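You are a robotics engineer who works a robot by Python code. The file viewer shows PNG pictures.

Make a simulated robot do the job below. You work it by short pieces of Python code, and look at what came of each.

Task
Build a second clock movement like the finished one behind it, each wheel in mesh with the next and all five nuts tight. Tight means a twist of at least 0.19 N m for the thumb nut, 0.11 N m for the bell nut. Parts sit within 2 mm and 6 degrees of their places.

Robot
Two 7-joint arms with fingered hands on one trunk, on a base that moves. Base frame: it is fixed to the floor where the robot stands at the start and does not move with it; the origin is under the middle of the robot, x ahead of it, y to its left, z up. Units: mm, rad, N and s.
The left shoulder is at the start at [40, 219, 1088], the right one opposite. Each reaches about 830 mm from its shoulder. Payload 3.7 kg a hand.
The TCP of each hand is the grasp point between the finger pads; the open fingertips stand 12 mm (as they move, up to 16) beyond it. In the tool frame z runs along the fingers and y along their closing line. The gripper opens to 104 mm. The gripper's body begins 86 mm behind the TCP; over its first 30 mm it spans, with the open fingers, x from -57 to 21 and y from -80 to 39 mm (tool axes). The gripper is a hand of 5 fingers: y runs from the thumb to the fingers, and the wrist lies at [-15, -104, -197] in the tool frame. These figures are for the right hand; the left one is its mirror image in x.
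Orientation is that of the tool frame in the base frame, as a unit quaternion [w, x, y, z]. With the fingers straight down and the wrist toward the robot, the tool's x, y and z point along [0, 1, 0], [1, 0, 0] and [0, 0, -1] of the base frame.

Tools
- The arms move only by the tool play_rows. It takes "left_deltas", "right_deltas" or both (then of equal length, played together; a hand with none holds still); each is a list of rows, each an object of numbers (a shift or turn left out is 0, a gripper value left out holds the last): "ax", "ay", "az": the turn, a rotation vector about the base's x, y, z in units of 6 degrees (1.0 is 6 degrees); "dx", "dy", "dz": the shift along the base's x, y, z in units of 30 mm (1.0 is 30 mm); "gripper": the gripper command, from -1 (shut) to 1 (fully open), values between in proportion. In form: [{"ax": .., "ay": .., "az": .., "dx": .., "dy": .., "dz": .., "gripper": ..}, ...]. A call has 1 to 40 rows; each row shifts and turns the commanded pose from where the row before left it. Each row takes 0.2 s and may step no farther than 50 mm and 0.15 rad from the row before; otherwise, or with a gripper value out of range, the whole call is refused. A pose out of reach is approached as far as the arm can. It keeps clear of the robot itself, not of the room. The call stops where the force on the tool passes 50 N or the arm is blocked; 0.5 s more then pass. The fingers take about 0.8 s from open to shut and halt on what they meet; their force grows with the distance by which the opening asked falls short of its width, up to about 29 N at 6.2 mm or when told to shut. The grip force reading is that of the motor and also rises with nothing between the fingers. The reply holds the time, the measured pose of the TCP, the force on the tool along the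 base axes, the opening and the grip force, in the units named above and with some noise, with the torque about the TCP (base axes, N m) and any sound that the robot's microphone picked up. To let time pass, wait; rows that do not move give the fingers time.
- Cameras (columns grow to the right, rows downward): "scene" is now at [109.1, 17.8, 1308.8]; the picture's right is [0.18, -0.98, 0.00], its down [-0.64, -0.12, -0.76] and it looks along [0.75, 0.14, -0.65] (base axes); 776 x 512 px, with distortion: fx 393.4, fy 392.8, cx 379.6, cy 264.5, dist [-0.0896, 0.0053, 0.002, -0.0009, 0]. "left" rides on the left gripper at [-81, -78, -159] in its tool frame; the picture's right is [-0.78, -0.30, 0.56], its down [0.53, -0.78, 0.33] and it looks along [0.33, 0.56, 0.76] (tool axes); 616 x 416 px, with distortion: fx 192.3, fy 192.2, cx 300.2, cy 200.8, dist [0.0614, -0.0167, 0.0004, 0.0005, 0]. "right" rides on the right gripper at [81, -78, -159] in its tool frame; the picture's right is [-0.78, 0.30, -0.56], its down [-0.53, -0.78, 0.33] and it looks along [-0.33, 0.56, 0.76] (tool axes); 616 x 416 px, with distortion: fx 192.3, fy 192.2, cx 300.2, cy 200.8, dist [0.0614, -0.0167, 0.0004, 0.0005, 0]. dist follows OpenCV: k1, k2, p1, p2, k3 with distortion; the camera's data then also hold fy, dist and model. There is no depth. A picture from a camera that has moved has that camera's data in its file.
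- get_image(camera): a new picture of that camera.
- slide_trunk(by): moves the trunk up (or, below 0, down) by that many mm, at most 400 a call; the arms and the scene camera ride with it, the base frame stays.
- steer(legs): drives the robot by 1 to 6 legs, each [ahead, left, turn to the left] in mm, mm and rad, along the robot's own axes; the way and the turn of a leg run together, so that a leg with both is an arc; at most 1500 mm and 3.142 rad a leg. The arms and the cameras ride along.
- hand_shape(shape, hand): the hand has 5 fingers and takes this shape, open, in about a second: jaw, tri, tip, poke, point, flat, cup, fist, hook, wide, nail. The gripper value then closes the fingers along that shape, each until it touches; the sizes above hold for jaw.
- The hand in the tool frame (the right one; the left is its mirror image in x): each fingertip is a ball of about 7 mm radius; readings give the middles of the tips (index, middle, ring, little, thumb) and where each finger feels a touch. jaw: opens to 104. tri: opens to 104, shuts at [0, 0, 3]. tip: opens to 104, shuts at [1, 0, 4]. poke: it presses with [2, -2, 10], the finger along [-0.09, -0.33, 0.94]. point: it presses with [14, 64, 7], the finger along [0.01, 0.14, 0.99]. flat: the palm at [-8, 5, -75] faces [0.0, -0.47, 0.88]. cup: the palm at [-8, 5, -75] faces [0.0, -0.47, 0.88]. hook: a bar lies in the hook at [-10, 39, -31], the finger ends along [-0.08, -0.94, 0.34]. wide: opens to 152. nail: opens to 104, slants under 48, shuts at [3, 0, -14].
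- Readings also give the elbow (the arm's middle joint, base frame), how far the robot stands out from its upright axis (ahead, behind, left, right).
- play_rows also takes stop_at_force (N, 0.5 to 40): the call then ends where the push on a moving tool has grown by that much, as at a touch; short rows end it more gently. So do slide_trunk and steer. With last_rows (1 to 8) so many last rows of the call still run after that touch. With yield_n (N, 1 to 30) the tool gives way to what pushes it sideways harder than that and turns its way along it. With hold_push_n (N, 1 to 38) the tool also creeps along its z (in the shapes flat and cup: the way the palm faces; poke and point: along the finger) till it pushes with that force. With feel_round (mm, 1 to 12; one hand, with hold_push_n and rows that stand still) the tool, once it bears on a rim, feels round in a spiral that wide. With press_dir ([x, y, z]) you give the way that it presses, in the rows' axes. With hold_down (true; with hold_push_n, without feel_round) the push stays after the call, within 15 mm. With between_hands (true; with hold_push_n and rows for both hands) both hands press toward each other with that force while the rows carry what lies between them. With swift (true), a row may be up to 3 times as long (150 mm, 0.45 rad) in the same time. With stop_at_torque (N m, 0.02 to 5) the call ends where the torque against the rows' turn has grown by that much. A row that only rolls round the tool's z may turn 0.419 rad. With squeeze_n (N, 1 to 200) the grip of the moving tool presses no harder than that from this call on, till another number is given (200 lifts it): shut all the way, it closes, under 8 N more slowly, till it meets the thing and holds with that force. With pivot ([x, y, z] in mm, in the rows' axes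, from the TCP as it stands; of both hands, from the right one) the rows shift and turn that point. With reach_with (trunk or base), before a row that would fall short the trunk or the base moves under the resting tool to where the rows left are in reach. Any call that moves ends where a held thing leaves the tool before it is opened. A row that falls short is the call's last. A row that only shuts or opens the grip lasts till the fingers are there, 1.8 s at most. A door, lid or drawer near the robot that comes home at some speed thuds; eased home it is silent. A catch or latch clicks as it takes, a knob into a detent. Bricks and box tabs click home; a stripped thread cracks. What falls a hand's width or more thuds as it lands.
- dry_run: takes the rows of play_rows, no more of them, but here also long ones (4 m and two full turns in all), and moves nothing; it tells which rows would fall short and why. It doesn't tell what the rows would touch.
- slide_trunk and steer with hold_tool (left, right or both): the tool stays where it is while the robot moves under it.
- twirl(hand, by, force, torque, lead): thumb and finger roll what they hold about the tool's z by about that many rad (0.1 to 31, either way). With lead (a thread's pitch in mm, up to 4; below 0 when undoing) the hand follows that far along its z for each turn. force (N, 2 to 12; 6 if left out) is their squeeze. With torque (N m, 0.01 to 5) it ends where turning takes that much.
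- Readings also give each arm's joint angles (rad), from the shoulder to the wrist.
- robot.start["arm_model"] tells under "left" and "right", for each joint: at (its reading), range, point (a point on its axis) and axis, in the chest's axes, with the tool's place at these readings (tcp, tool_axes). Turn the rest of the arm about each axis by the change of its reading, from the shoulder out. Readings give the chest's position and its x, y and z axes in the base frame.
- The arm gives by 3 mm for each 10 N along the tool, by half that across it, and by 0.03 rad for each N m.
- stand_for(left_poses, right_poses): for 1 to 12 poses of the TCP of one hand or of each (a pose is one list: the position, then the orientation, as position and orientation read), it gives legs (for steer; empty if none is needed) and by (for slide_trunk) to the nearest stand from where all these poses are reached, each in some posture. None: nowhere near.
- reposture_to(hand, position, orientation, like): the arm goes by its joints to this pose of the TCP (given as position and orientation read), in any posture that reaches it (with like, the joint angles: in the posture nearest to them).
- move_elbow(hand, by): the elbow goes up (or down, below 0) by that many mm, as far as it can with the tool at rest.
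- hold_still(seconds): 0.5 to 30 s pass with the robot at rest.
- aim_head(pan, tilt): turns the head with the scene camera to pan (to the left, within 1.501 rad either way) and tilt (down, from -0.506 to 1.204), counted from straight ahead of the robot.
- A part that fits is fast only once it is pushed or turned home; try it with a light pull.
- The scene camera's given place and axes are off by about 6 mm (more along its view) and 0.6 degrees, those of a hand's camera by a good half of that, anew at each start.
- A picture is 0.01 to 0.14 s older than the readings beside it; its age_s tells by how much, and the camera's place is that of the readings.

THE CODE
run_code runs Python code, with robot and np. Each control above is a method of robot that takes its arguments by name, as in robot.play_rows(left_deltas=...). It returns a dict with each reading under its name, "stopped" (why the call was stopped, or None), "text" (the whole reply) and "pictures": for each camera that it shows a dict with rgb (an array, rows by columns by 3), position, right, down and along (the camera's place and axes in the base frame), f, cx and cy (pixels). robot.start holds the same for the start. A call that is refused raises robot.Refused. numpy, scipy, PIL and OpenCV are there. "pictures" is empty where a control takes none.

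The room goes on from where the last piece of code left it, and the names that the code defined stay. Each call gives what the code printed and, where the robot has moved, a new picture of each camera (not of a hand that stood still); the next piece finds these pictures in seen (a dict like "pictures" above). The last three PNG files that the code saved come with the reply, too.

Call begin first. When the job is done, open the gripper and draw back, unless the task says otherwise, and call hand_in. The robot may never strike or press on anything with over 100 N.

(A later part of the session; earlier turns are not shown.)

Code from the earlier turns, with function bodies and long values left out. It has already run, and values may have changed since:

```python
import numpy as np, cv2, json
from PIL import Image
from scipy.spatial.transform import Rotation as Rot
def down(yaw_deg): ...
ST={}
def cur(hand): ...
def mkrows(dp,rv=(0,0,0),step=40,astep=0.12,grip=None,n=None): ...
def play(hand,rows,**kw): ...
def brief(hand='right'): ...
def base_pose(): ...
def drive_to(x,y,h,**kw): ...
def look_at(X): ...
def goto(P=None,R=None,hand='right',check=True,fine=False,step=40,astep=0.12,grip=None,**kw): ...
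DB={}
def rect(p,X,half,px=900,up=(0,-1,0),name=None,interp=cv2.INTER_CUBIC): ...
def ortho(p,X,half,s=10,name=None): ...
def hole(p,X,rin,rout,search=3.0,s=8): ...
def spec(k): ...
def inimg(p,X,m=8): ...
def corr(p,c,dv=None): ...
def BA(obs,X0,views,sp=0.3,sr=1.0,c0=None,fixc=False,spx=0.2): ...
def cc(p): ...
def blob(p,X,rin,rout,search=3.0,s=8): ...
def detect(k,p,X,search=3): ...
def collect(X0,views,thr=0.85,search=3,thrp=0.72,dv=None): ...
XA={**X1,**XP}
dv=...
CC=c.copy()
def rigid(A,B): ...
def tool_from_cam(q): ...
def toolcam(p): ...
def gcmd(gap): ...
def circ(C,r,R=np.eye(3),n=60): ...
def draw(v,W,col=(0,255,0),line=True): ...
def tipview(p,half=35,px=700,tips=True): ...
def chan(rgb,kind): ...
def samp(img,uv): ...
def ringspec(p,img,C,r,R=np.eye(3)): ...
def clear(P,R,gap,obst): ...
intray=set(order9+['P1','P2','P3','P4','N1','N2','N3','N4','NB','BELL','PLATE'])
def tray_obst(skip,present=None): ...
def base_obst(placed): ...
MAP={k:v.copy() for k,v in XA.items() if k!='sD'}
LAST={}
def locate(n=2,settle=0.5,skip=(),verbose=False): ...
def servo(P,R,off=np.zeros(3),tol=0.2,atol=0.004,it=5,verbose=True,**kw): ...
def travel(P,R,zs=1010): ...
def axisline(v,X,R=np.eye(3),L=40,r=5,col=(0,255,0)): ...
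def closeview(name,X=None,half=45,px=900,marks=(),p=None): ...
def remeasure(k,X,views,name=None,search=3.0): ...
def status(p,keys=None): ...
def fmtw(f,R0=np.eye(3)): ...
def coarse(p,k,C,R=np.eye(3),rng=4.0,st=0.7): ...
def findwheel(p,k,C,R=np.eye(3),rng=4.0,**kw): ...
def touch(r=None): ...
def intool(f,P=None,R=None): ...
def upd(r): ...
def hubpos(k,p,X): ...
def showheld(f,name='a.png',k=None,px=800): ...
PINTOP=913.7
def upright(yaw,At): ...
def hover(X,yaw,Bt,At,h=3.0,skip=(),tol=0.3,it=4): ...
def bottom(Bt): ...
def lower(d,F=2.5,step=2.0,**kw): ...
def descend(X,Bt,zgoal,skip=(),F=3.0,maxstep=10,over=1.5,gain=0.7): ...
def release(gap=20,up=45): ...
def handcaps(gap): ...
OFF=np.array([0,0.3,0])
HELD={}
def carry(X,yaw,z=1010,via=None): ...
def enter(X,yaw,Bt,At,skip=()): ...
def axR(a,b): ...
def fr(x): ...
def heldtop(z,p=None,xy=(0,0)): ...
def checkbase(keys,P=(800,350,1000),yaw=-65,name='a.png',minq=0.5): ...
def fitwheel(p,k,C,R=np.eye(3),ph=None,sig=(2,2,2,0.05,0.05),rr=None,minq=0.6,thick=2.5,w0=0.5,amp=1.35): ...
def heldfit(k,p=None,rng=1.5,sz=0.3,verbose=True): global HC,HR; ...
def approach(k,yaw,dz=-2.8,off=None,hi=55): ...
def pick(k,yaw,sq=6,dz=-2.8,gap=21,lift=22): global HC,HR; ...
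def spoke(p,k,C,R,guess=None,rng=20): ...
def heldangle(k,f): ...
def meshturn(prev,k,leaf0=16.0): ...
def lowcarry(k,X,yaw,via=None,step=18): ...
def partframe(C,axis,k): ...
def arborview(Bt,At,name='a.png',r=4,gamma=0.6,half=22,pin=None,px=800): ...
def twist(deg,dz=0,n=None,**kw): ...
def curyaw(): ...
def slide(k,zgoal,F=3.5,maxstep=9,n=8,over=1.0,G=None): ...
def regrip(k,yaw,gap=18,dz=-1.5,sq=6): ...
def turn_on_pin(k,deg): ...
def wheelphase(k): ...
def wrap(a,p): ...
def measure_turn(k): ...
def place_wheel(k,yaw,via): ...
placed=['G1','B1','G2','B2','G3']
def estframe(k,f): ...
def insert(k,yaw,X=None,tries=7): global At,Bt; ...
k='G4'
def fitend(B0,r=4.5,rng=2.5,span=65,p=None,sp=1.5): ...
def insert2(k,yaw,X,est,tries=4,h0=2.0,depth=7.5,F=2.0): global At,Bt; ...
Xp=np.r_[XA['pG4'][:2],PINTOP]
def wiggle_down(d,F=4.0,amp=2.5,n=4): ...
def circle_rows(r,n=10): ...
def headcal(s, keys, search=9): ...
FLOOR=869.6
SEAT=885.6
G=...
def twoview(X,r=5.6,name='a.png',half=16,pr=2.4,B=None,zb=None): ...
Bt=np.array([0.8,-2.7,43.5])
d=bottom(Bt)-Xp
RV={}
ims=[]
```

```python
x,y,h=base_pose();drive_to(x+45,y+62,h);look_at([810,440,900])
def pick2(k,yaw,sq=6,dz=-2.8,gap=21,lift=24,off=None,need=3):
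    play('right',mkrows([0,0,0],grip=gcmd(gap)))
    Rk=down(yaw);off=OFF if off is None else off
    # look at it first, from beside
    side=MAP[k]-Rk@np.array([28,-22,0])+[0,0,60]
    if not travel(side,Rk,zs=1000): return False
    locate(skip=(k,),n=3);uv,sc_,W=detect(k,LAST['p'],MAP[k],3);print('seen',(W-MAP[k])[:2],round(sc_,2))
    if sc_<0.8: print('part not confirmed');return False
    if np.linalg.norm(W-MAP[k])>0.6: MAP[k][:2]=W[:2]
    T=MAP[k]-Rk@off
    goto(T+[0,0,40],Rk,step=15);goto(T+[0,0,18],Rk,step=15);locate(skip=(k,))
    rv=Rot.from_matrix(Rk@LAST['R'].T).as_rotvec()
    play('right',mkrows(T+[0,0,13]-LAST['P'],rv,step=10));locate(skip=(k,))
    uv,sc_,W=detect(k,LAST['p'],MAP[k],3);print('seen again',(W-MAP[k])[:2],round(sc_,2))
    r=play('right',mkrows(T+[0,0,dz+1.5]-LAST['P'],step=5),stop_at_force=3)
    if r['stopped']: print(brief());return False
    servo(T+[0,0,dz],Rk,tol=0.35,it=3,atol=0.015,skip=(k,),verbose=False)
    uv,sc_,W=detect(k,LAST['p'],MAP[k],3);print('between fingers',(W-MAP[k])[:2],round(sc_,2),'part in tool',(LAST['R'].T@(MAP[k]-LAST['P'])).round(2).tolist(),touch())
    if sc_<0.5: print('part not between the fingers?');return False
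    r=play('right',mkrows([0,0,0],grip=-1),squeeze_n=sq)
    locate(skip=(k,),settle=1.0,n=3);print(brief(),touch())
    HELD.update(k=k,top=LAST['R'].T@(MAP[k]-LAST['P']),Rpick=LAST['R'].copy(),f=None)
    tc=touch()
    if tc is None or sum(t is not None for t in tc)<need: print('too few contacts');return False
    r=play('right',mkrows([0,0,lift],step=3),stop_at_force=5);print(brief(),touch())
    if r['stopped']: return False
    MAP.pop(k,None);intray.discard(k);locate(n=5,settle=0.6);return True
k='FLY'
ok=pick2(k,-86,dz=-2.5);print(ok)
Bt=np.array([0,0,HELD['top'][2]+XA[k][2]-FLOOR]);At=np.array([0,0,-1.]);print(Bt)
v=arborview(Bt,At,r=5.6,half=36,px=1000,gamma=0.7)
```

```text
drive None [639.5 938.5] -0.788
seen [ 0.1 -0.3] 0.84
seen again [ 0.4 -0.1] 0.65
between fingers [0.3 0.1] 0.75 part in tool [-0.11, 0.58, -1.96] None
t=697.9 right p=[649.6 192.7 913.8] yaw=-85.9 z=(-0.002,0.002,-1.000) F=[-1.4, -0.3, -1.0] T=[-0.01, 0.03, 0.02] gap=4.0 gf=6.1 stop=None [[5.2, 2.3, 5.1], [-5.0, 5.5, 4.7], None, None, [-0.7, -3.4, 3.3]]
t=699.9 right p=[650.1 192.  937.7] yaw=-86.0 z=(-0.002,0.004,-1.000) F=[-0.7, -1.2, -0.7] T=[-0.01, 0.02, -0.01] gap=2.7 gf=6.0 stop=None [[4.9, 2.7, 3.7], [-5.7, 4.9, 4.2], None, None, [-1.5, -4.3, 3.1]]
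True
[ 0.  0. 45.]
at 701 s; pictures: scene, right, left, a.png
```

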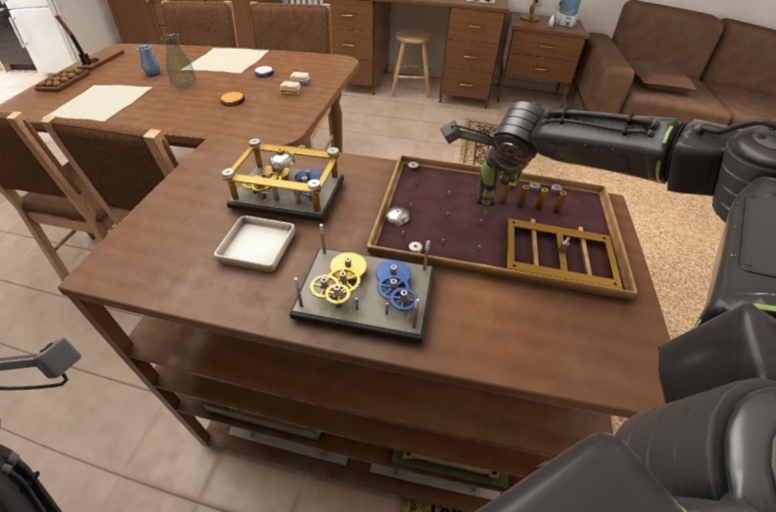

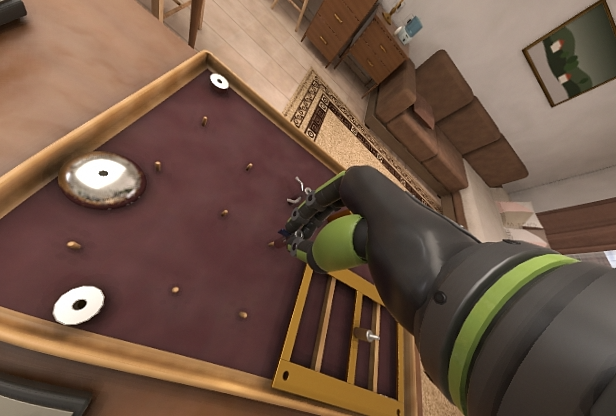

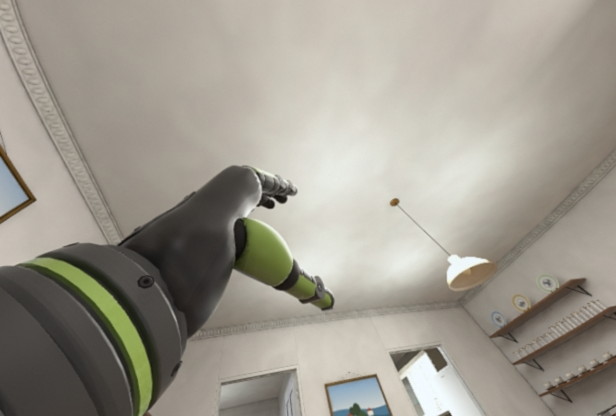

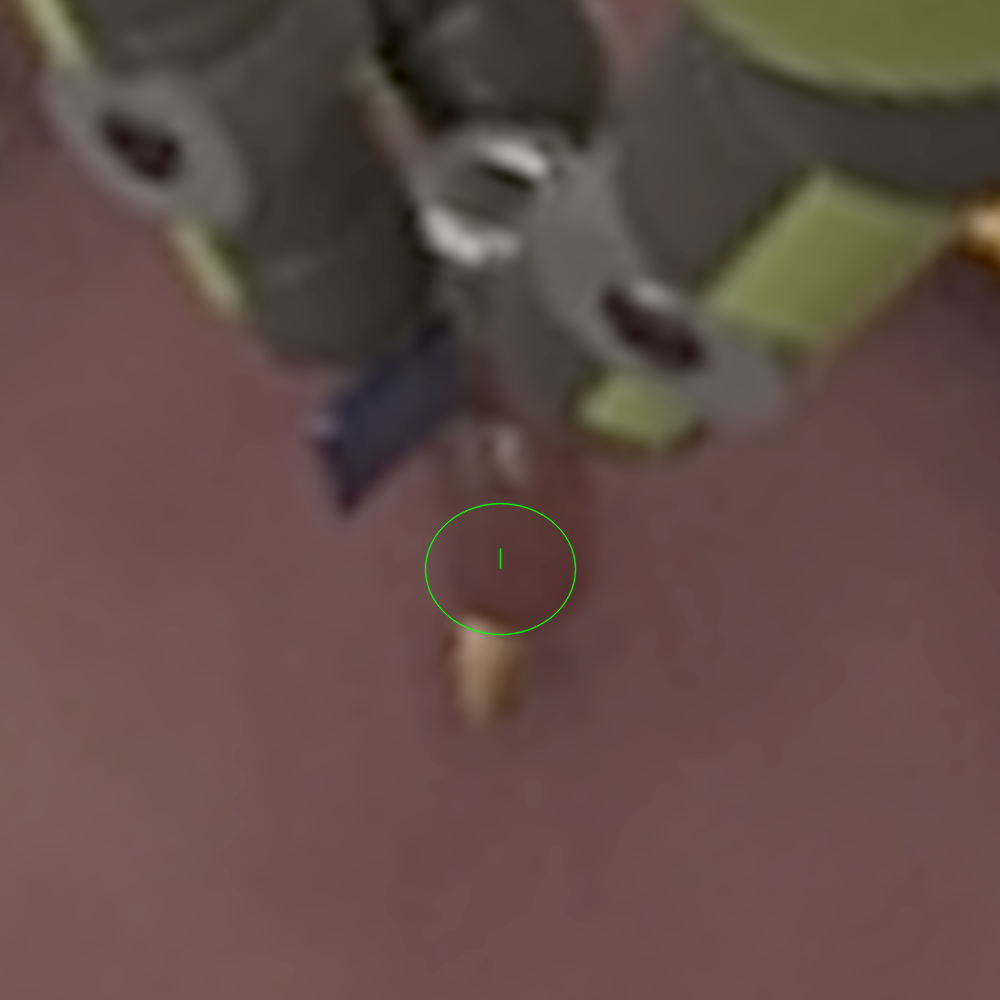

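```python
def lowcarry(k,X,yaw,via=None,step=18,zb=938):
    z=zb+(XA[k][2]-FLOOR)-2
    p0,_=cur('right')
    if not goto([p0[0],p0[1],z],None,step=10): return False
    if via is not None and not goto([via[0],via[1],z],down(via[2]),step=step,astep=0.05): return False
    return goto([X[0],X[1],z],down(yaw),step=step,astep=0.05)
ok=lowcarry(k,[790,505],-85,via=(795,335,-85));print(ok,brief(),ST['right_joint angles'],touch())
goto([785,503,965],None,step=6)
locate(n=6,verbose=True)
b,s_=fitend(Bt+[-1,-1,0],r=5.6,span=80,rng=3);print(b,s_)
v=arborview(b,At,r=5.6,half=36,px=1000,gamma=0.8)
```

```text
True t=707.6 right p=[791.6 505.5 983.7] yaw=-85.0 z=(0.000,0.000,-1.000) F=[-0.1, 0.2, 0.0] T=[0.0, -0.01, 0.01] gap=4.0 gf=6.3 stop=None [1.89, 0.737, -1.963, 2.269, 1.121, -1.66, 2.229] [[4.3, 3.6, 4.6], [-4.1, 4.8, 3.6], None, None, [-0.6, -4.5, 3.1]]
loc [784.5 502.3 964.8] read [784.5 501.9 963.5] cam [785.4 501.3 964.2] n 8 rms 0.26
[ 0.2 -1.8 45. ] 17.009721435521428
at 710 s; pictures: scene, right, a.png
```

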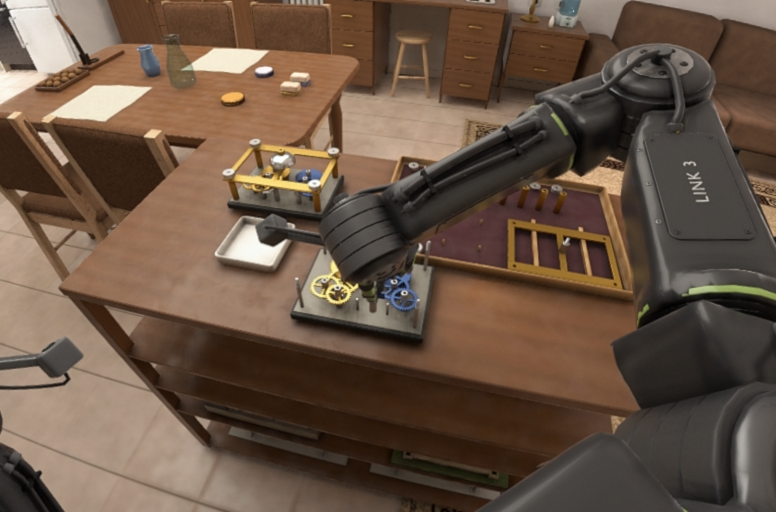

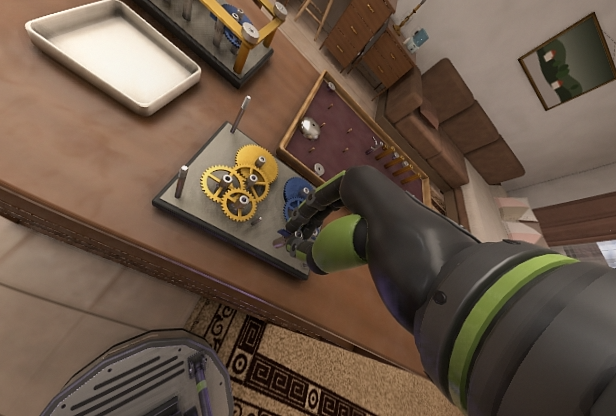

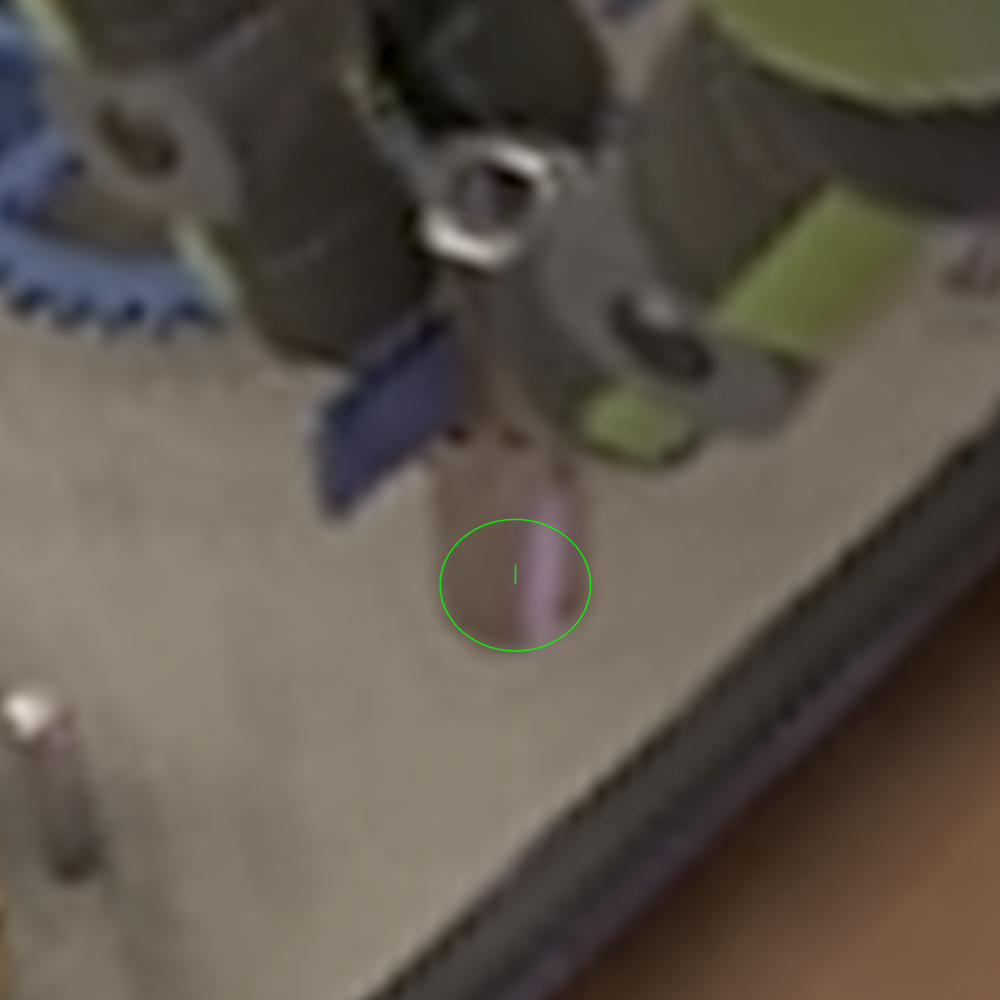

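```python
Bt=b.copy();G=np.array([0.4,0.3,3.5]);At=(G-Bt)/np.linalg.norm(G-Bt)
MAP.pop('pFLY',None);Xp=np.r_[XA['pFLY'][:2],PINTOP]
def est_end(r=5.6,span=70,thr=11):
    global Bt
    b,s_=fitend(Bt,r=r,span=span,rng=1.5)
    print('   end',b[:2].round(2).tolist(),round(s_,1))
    if s_>thr: Bt=(Bt+b)/2
def creep_to(X,h,tol=0.35,n=5,est=None,gain=0.7):
    """come down toward X+h while trimming sideways"""
    for j in range(n):
        e=X+[0,0,h]-bottom(Bt)
        if np.abs(e[:2]).max()<tol and abs(e[2])<1.0: break
        play('right',mkrows([gain*e[0],gain*e[1],min(0,0.7*e[2]) if e[2]<0.8 else e[2]],step=3));locate(n=3)
        if est: est()
    print('hover',(bottom(Bt)-X).round(2).tolist(),len(LAST['ob']))
hover(Xp,-85,Bt,At,h=5,tol=0.6,it=1);est_end()
creep_to(Xp,1.8,est=est_end)
twoview(Xp)
```

```text
err [0.07, 1.11, -5.2] [3.1, -2.1, -2.4] n 8 rms 0.30
  err [-0.74, -0.01, 0.86] [4.5, -1.0, -1.2] n 8 rms 0.29
   end [0.5, -0.55] 5.2
   end [0.95, -0.4] 5.3
   end [-0.1, -0.55] 2.8
   end [0.05, -0.4] 3.2
hover [-0.08, -0.29, 2.01] 7
right dirs [[-0.8, 0.6], [-0.97, -0.24]] px/mm 25.0 est bottom-pin [-0.1 -0.3  2. ] ['N2', 'pANC', 'sA', 'sB', 'a_G2', 'a_G3', 'a_G4']
at 717 s; pictures: scene, right, a.png
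```

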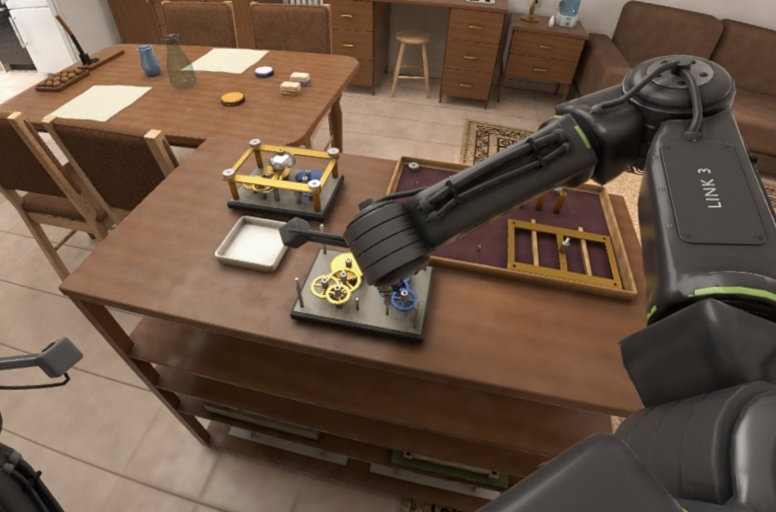

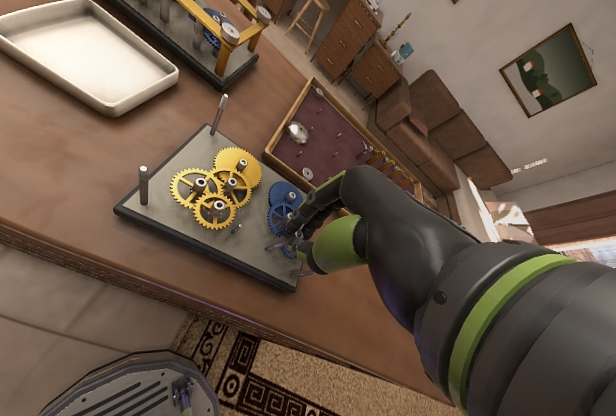

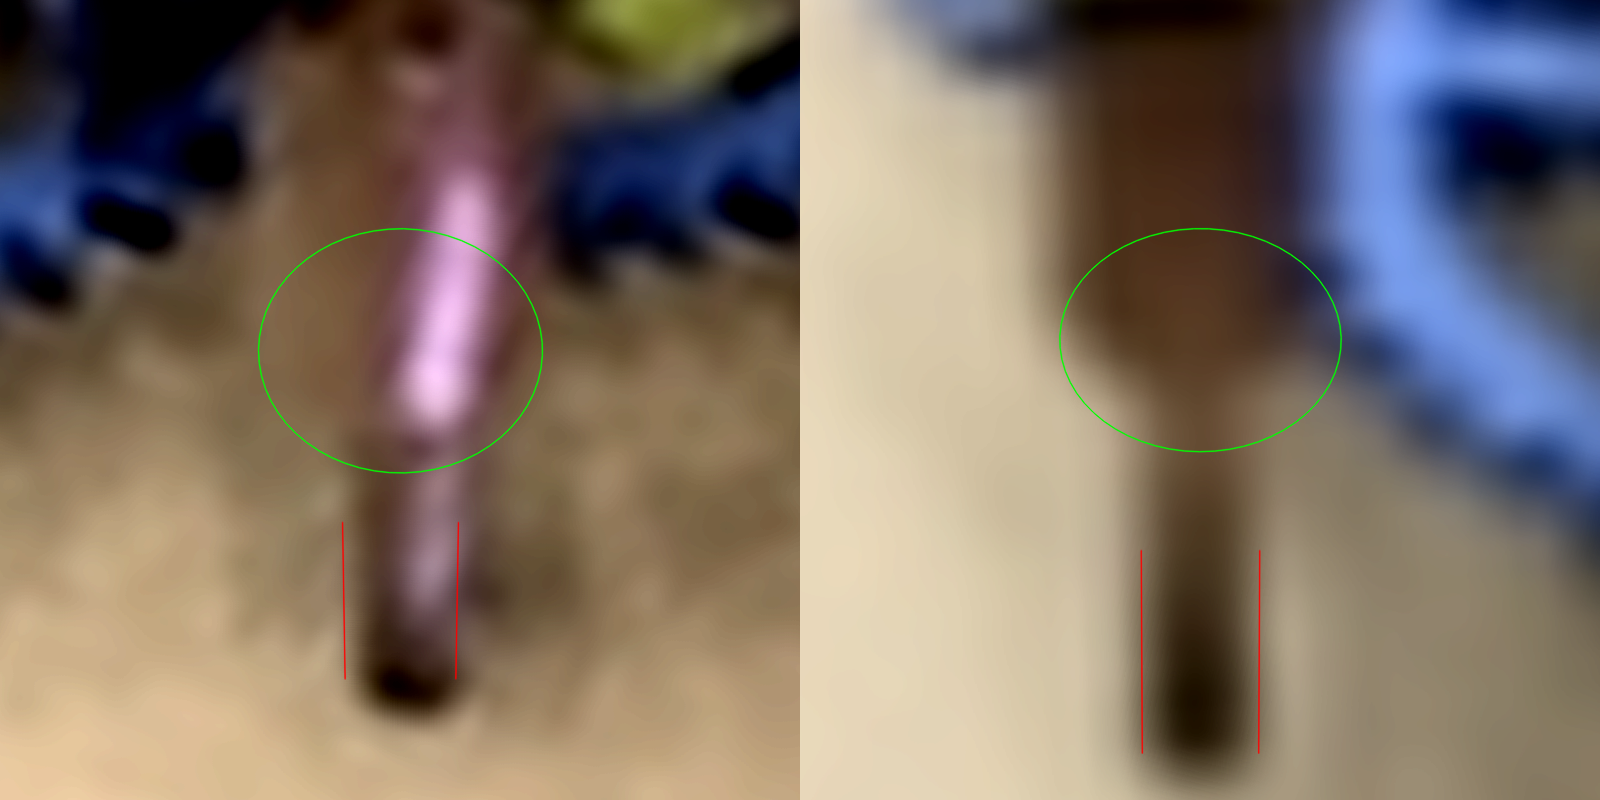

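```python
r=play('right',mkrows([-0.55,0.25,-0.8],n=1)+mkrows([0,0,-7.5],step=1.0),stop_at_force=4)
locate();d=bottom(Bt)-Xp;print(d,brief(),touch())
if d[2]<-3:
    W,sc_=heldtop(HELD['top'][2]);print(W,sc_)
    h,r=slide(k,SEAT,G=G,F=4)
showheld(None,name='b.png')
```

```text
[-0.9  0.3 -5.8] t=719.3 right p=[766.9 482.1 952.6] yaw=-85.0 z=(0.010,-0.052,-0.999) F=[-0.3, 0.5, -1.2] T=[0.01, -0.01, -0.01] gap=4.6 gf=6.0 stop=None [[4.3, 4.4, 3.8], [-5.0, 5.6, 2.8], None, None, [-1.2, -4.9, 3.0]]
[-0.6  0.5 -2.1] 0.5927560925483704
  above goal 13.52 grip off [-0.54, -0.04] F [-0.1, 0.0, -0.1] gap 4.1 None
  above goal 3.89 grip off [0.26, 0.4] F [0.0, 0.5, -1.0] gap 4.2 None
  above goal -0.10 grip off [-0.19, 0.06] F [0.3, -0.3, 0.4] gap 4.2 None
  above goal -0.81 grip off [0.13, -0.41] F [-0.4, -0.4, 1.0] gap 4.5 None
at 726 s; pictures: scene, right, b.png
```

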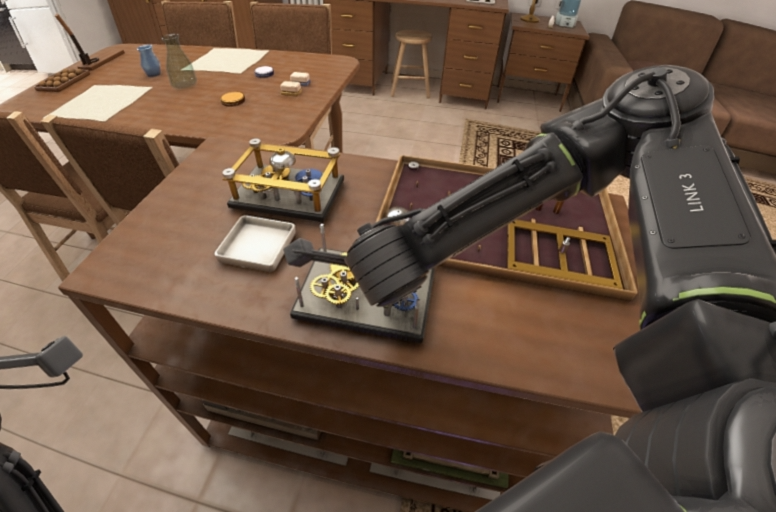

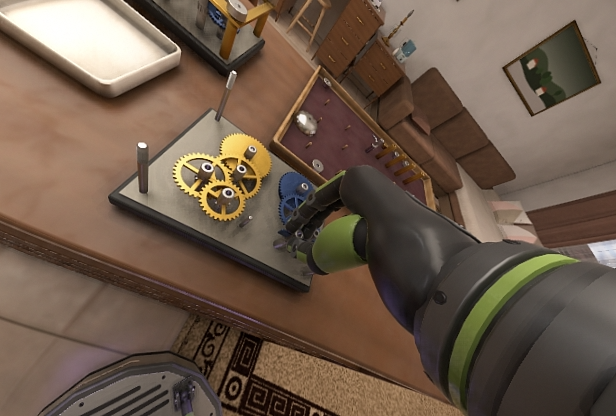

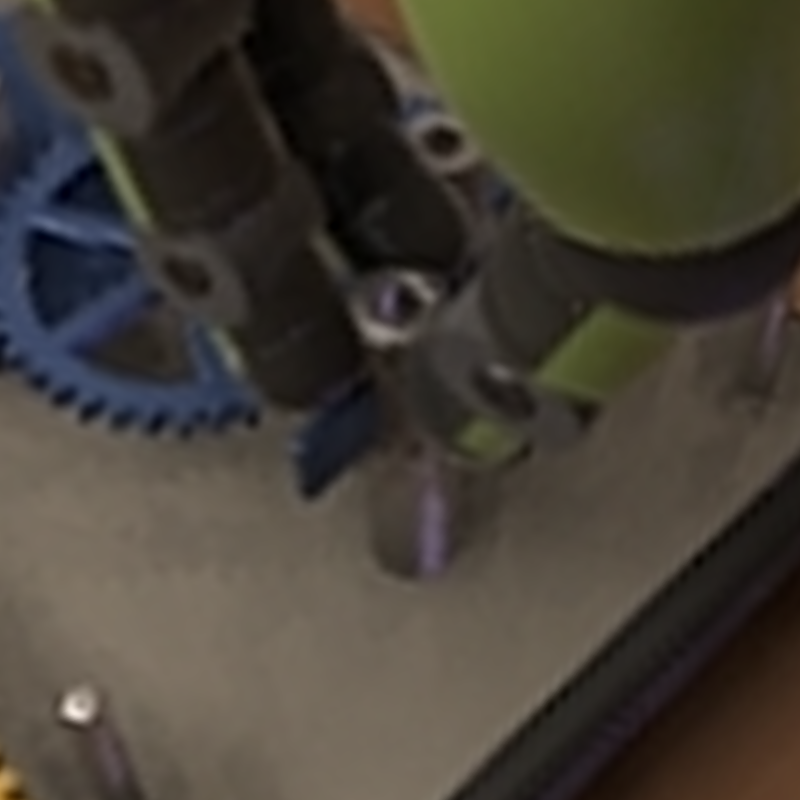

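```python
brief()
print(cur('right'))
p=robot.get_image(camera='right')
ps=robot.get_image(camera='scene')
from PIL import Image
Image.fromarray(p['pictures']['right']['rgb']).resize((1232,832),Image.LANCZOS).save('a.png')
Image.fromarray(ps['pictures']['scene']['rgb']).resize((1552,1024),Image.LANCZOS).save('b.png')
```

```text
(array([769.2, 480.6, 930.4]), array([[ 1. ,  0.1,  0. ],
       [ 0.1, -1. , -0.1],
       [ 0. ,  0.1, -1. ]]))
at 726 s; pictures: a.png, b.png
```

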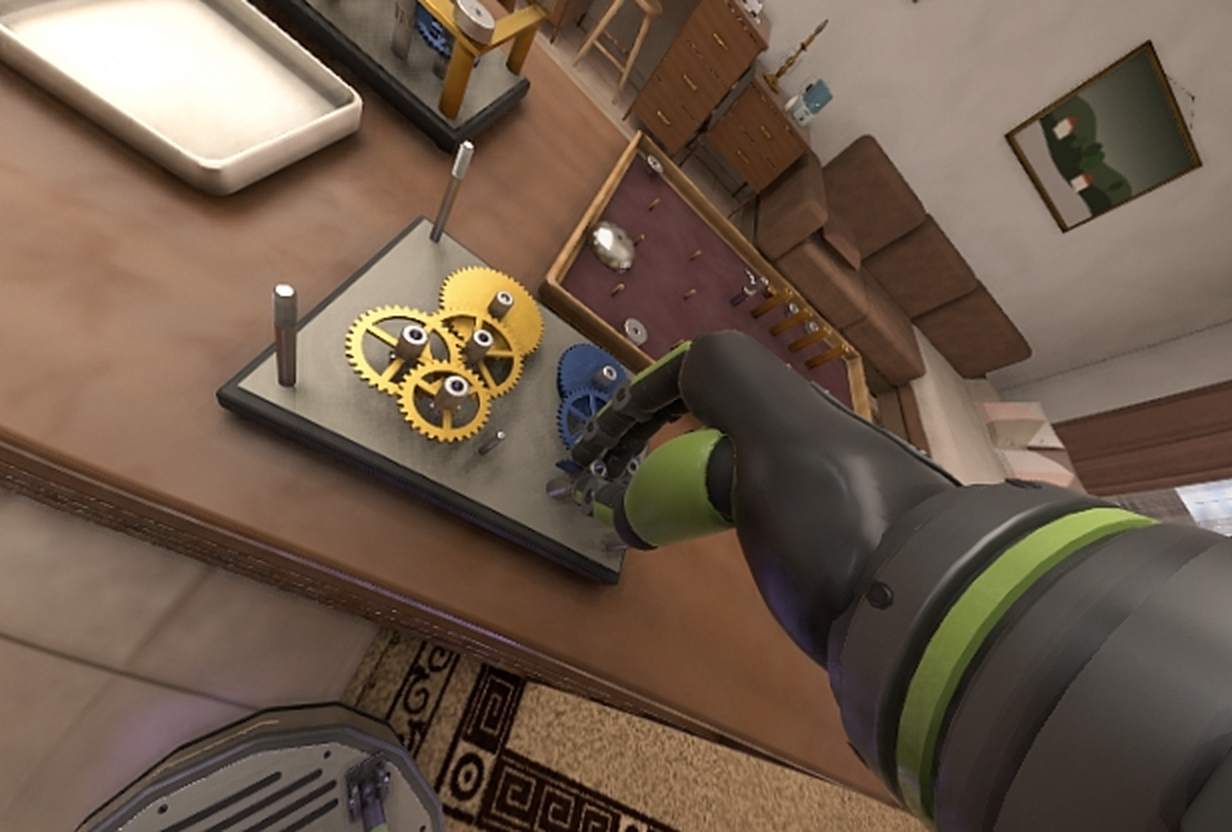

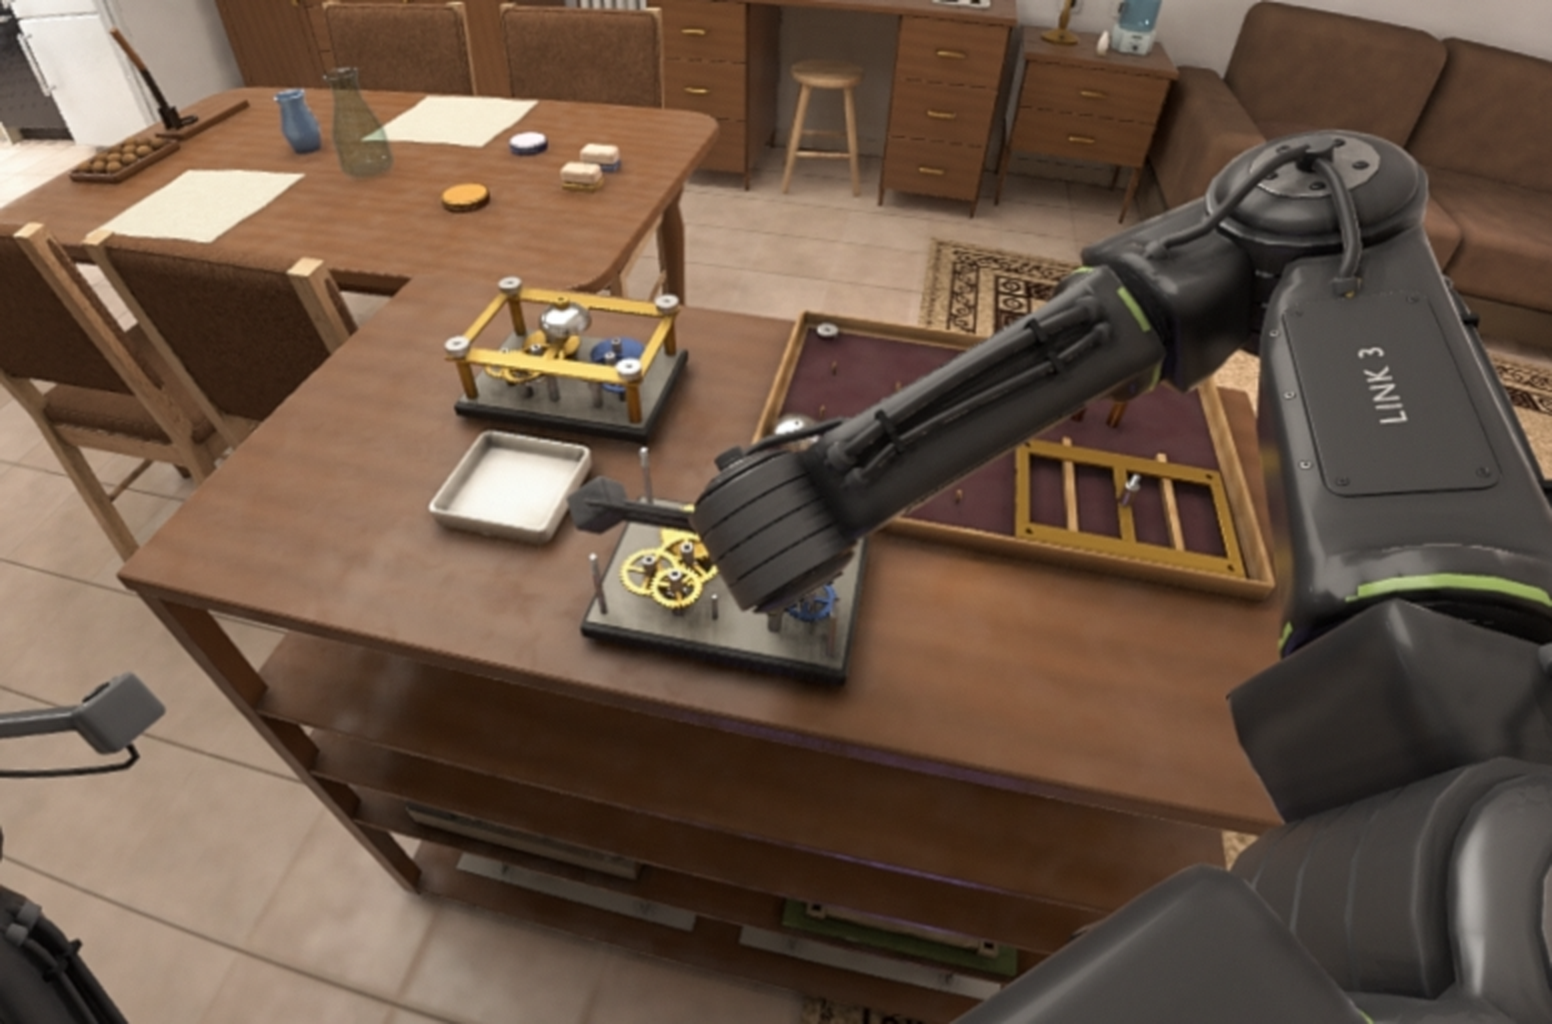

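```python
release(gap=13,up=45)
print(brief())
MAP['a_FLY']=np.r_[XA['pFLY'][:2],932.6]
placed.append('FLY')
for k in list(MAP):
    print(k,np.round(MAP[k],1))
print(placed,intray)
```

```text
t=729.9 right p=[768.9 480.7 993.6] yaw=-85.1 z=(0.010,-0.052,-0.999) F=[-0.9, -1.0, 0.2] T=[0.02, -0.01, 0.0] gap=11.1 gf=0.0 stop=None
ANC [650.9 116.1 915.4]
BELL [819.6 222.7 885.5]
H1 [583.2 174.5 881.6]
H2 [397.5 162.1 881.6]
H3 [574.6 300.3 881.9]
H4 [389.1 288.1 882. ]
N1 [833.2  30.6 880.4]
N2 [761.4 307.3 880.7]
N3 [543.2  17.7 880.1]
N4 [492.3   8.4 880.5]
NB [595.7  29.5 880.3]
P1 [612.2  98.2 920.5]
P2 [572.3  95.1 920.4]
P3 [532.5  92.3 920.6]
P4 [492.6  89.2 920.7]
pANC [816.6 486.  913.7]
sA [916.4 383.8 955.6]
sB [904.6 509.3 955.9]
sC [731.2 366.7 956.1]
a_G2 [853.3 449.5 920.5]
a_B2 [769.6 439.3 920.7]
a_G3 [875.3 476.  926.6]
f_NB [1079.   215.3  979.1]
f_N3 [980.6 270.5 952.4]
f_B2 [1030.4  217.1  920.4]
f_B3 [1007.3  240.2  926.5]
sD [719.3 492.2 955.8]
a_B3 [746.4 462.2 926.4]
a_G4 [847.4 488.9 932.8]
a_FLY [768.3 480.7 932.6]
['G1', 'B1', 'G2', 'B2', 'G3', 'B3', 'G4', 'FLY'] {'P1', 'N1', 'N3', 'P2', 'BELL', 'NB', 'ANC', 'N4', 'PLATE', 'P3', 'N2', 'P4'}
at 730 s; pictures: scene, right
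```

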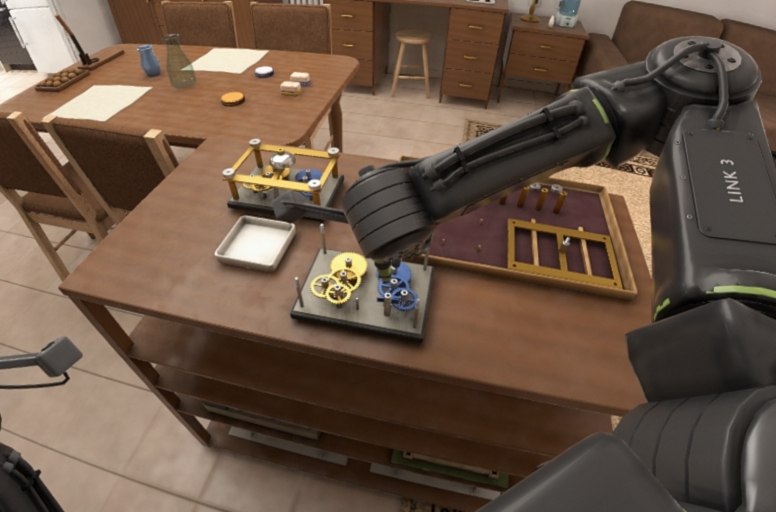

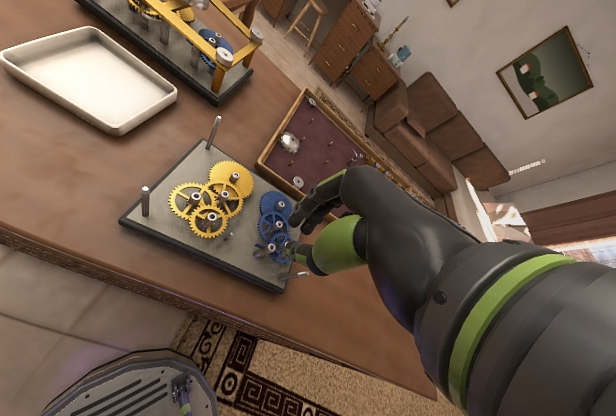

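```python
import inspect
ok=goto([715,385,985],down(-75))
print(ok); print(brief())
locate(verbose=True)
p=LAST['p']
print(status(p))
v1=ortho(p,np.array([768.3,480.7,925.]),40,s=8)
print(type(v1))
```

```text
True
t=731.0 right p=[713.4 385.6 984.9] yaw=-75.3 z=(0.000,-0.002,-1.000) F=[-0.3, -0.5, 0.1] T=[0.0, 0.03, 0.01] gap=11.1 gf=0.1 stop=None
loc [714.4 385.  984.5] read [713.6 385.6 984.8] cam [713.7 384.3 984.7] n 10 rms 0.24
BELL:0.95/0.5 H3:0.00/4.9 N2:0.98/0.3 pANC:0.98/0.2 sA:0.97/0.5 sC:0.68/0.7 a_G2:0.97/0.1 a_B2:0.98/0.2 a_G3:0.96/0.1 f_N3:0.92/0.5 sD:0.61/0.4 a_B3:0.90/0.1 a_G4:0.96/0.1 a_FLY:0.95/0.2
None
<class 'numpy.ndarray'>
at 731 s; pictures: scene, right
```

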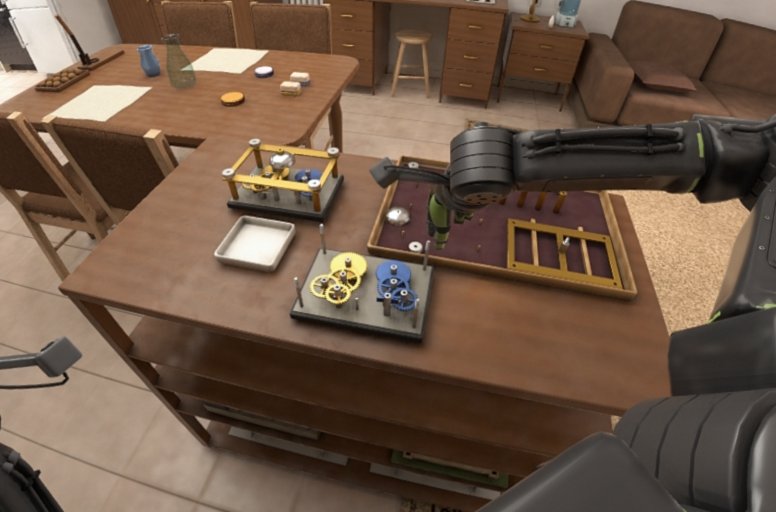

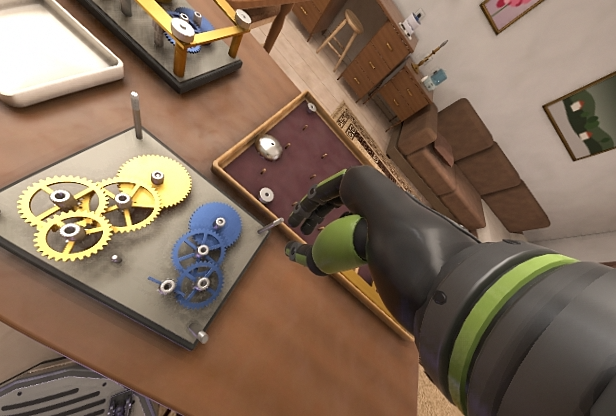

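```python
from PIL import Image
import cv2
print(np.round(p['position'],1))
ims=[ortho(p,np.array([768.3,480.7,z]),40,s=8) for z in (925.,)]
print(ims[0].shape)
for k in DB:
    q=DB[k]
    try:
        print(k,np.round(q['position']))
    except Exception as e: print(k,type(q))
Image.fromarray(ims[0]).save('a.png')
```

```text
[ 775.   487.7 1150. ]
(641, 641, 3)
f1 [1085.  219. 1133.]
f2 [1128.  226. 1143.]
f5 [1090.  381. 1100.]
f3 [1124.  178. 1147.]
f4 [1182.  215. 1116.]
t1 [ 760.  218. 1129.]
c1 [ 768.  274. 1148.]
c2 [ 714.  197. 1141.]
c3 [ 613.  197. 1138.]
c4 [ 535.  194. 1139.]
c5 [ 453.  324. 1138.]
c6 [ 541.  344. 1142.]
c7 [ 755.  296. 1136.]
c8 [ 745.  373. 1162.]
c9 [ 866.  395. 1159.]
b1 [ 822.  440. 1159.]
b2 [ 854.  516. 1152.]
b3 [ 822.  542. 1150.]
b4 [ 834.  487. 1171.]
b5 [ 816.  475. 1148.]
b6 [ 715.  552. 1151.]
last [ 773.  483. 1144.]
g1a [ 475.  162. 1148.]
tmp [ 649.  791. 1393.]
g2a [ 767.  172. 1112.]
tmp2 [ 680.  846. 1396.]
at 731 s; pictures: a.png
```

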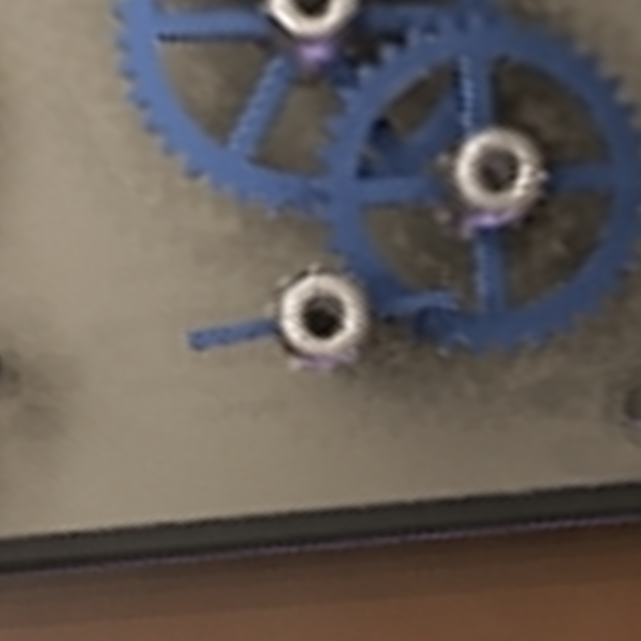

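```python
ims=[ortho(DB[k],np.array([1029.1,258.4,925.]),30,s=8) for k in ('f1','f2','f5','f3')]
Image.fromarray(np.vstack([np.hstack(ims[:2]),np.hstack(ims[2:])])).save('a.png')
```

```text
at 731 s; pictures: a.png
```

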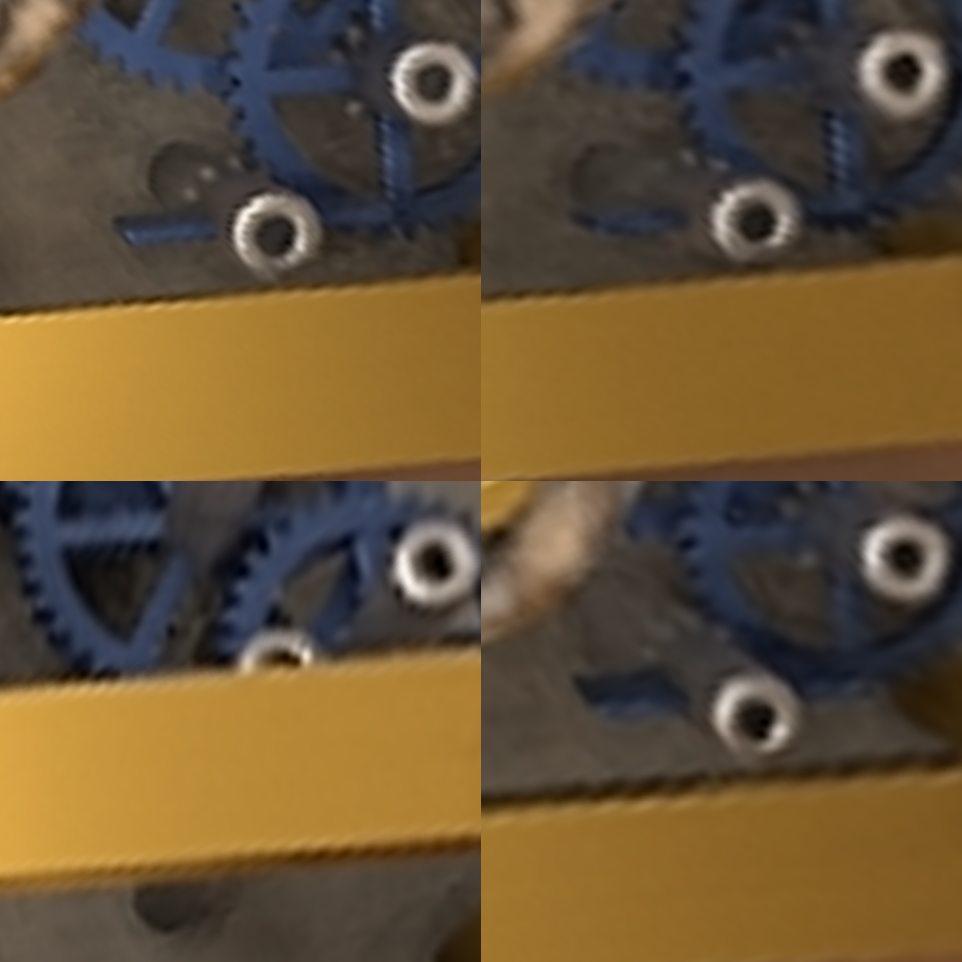

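```python
ims=[ortho(DB[k],np.array([1077.5,263.6,917.]),40,s=6) for k in ('f1','f2','f3')]
ims2=[ortho(DB[k],np.array([650.9,116.1,901.]),40,s=6) for k in ('c2','c3','c4')]
Image.fromarray(np.vstack([np.hstack(ims),np.hstack(ims2)])).save('a.png')
for k in ('c2','c3'):
    pass
v=[rect(DB[k],np.array([650.9,116.1,895.]),45,px=500) for k in ('c2','c3','c4')]
print(type(v[0]))
```

```text
<class 'dict'>
at 731 s; pictures: a.png
```

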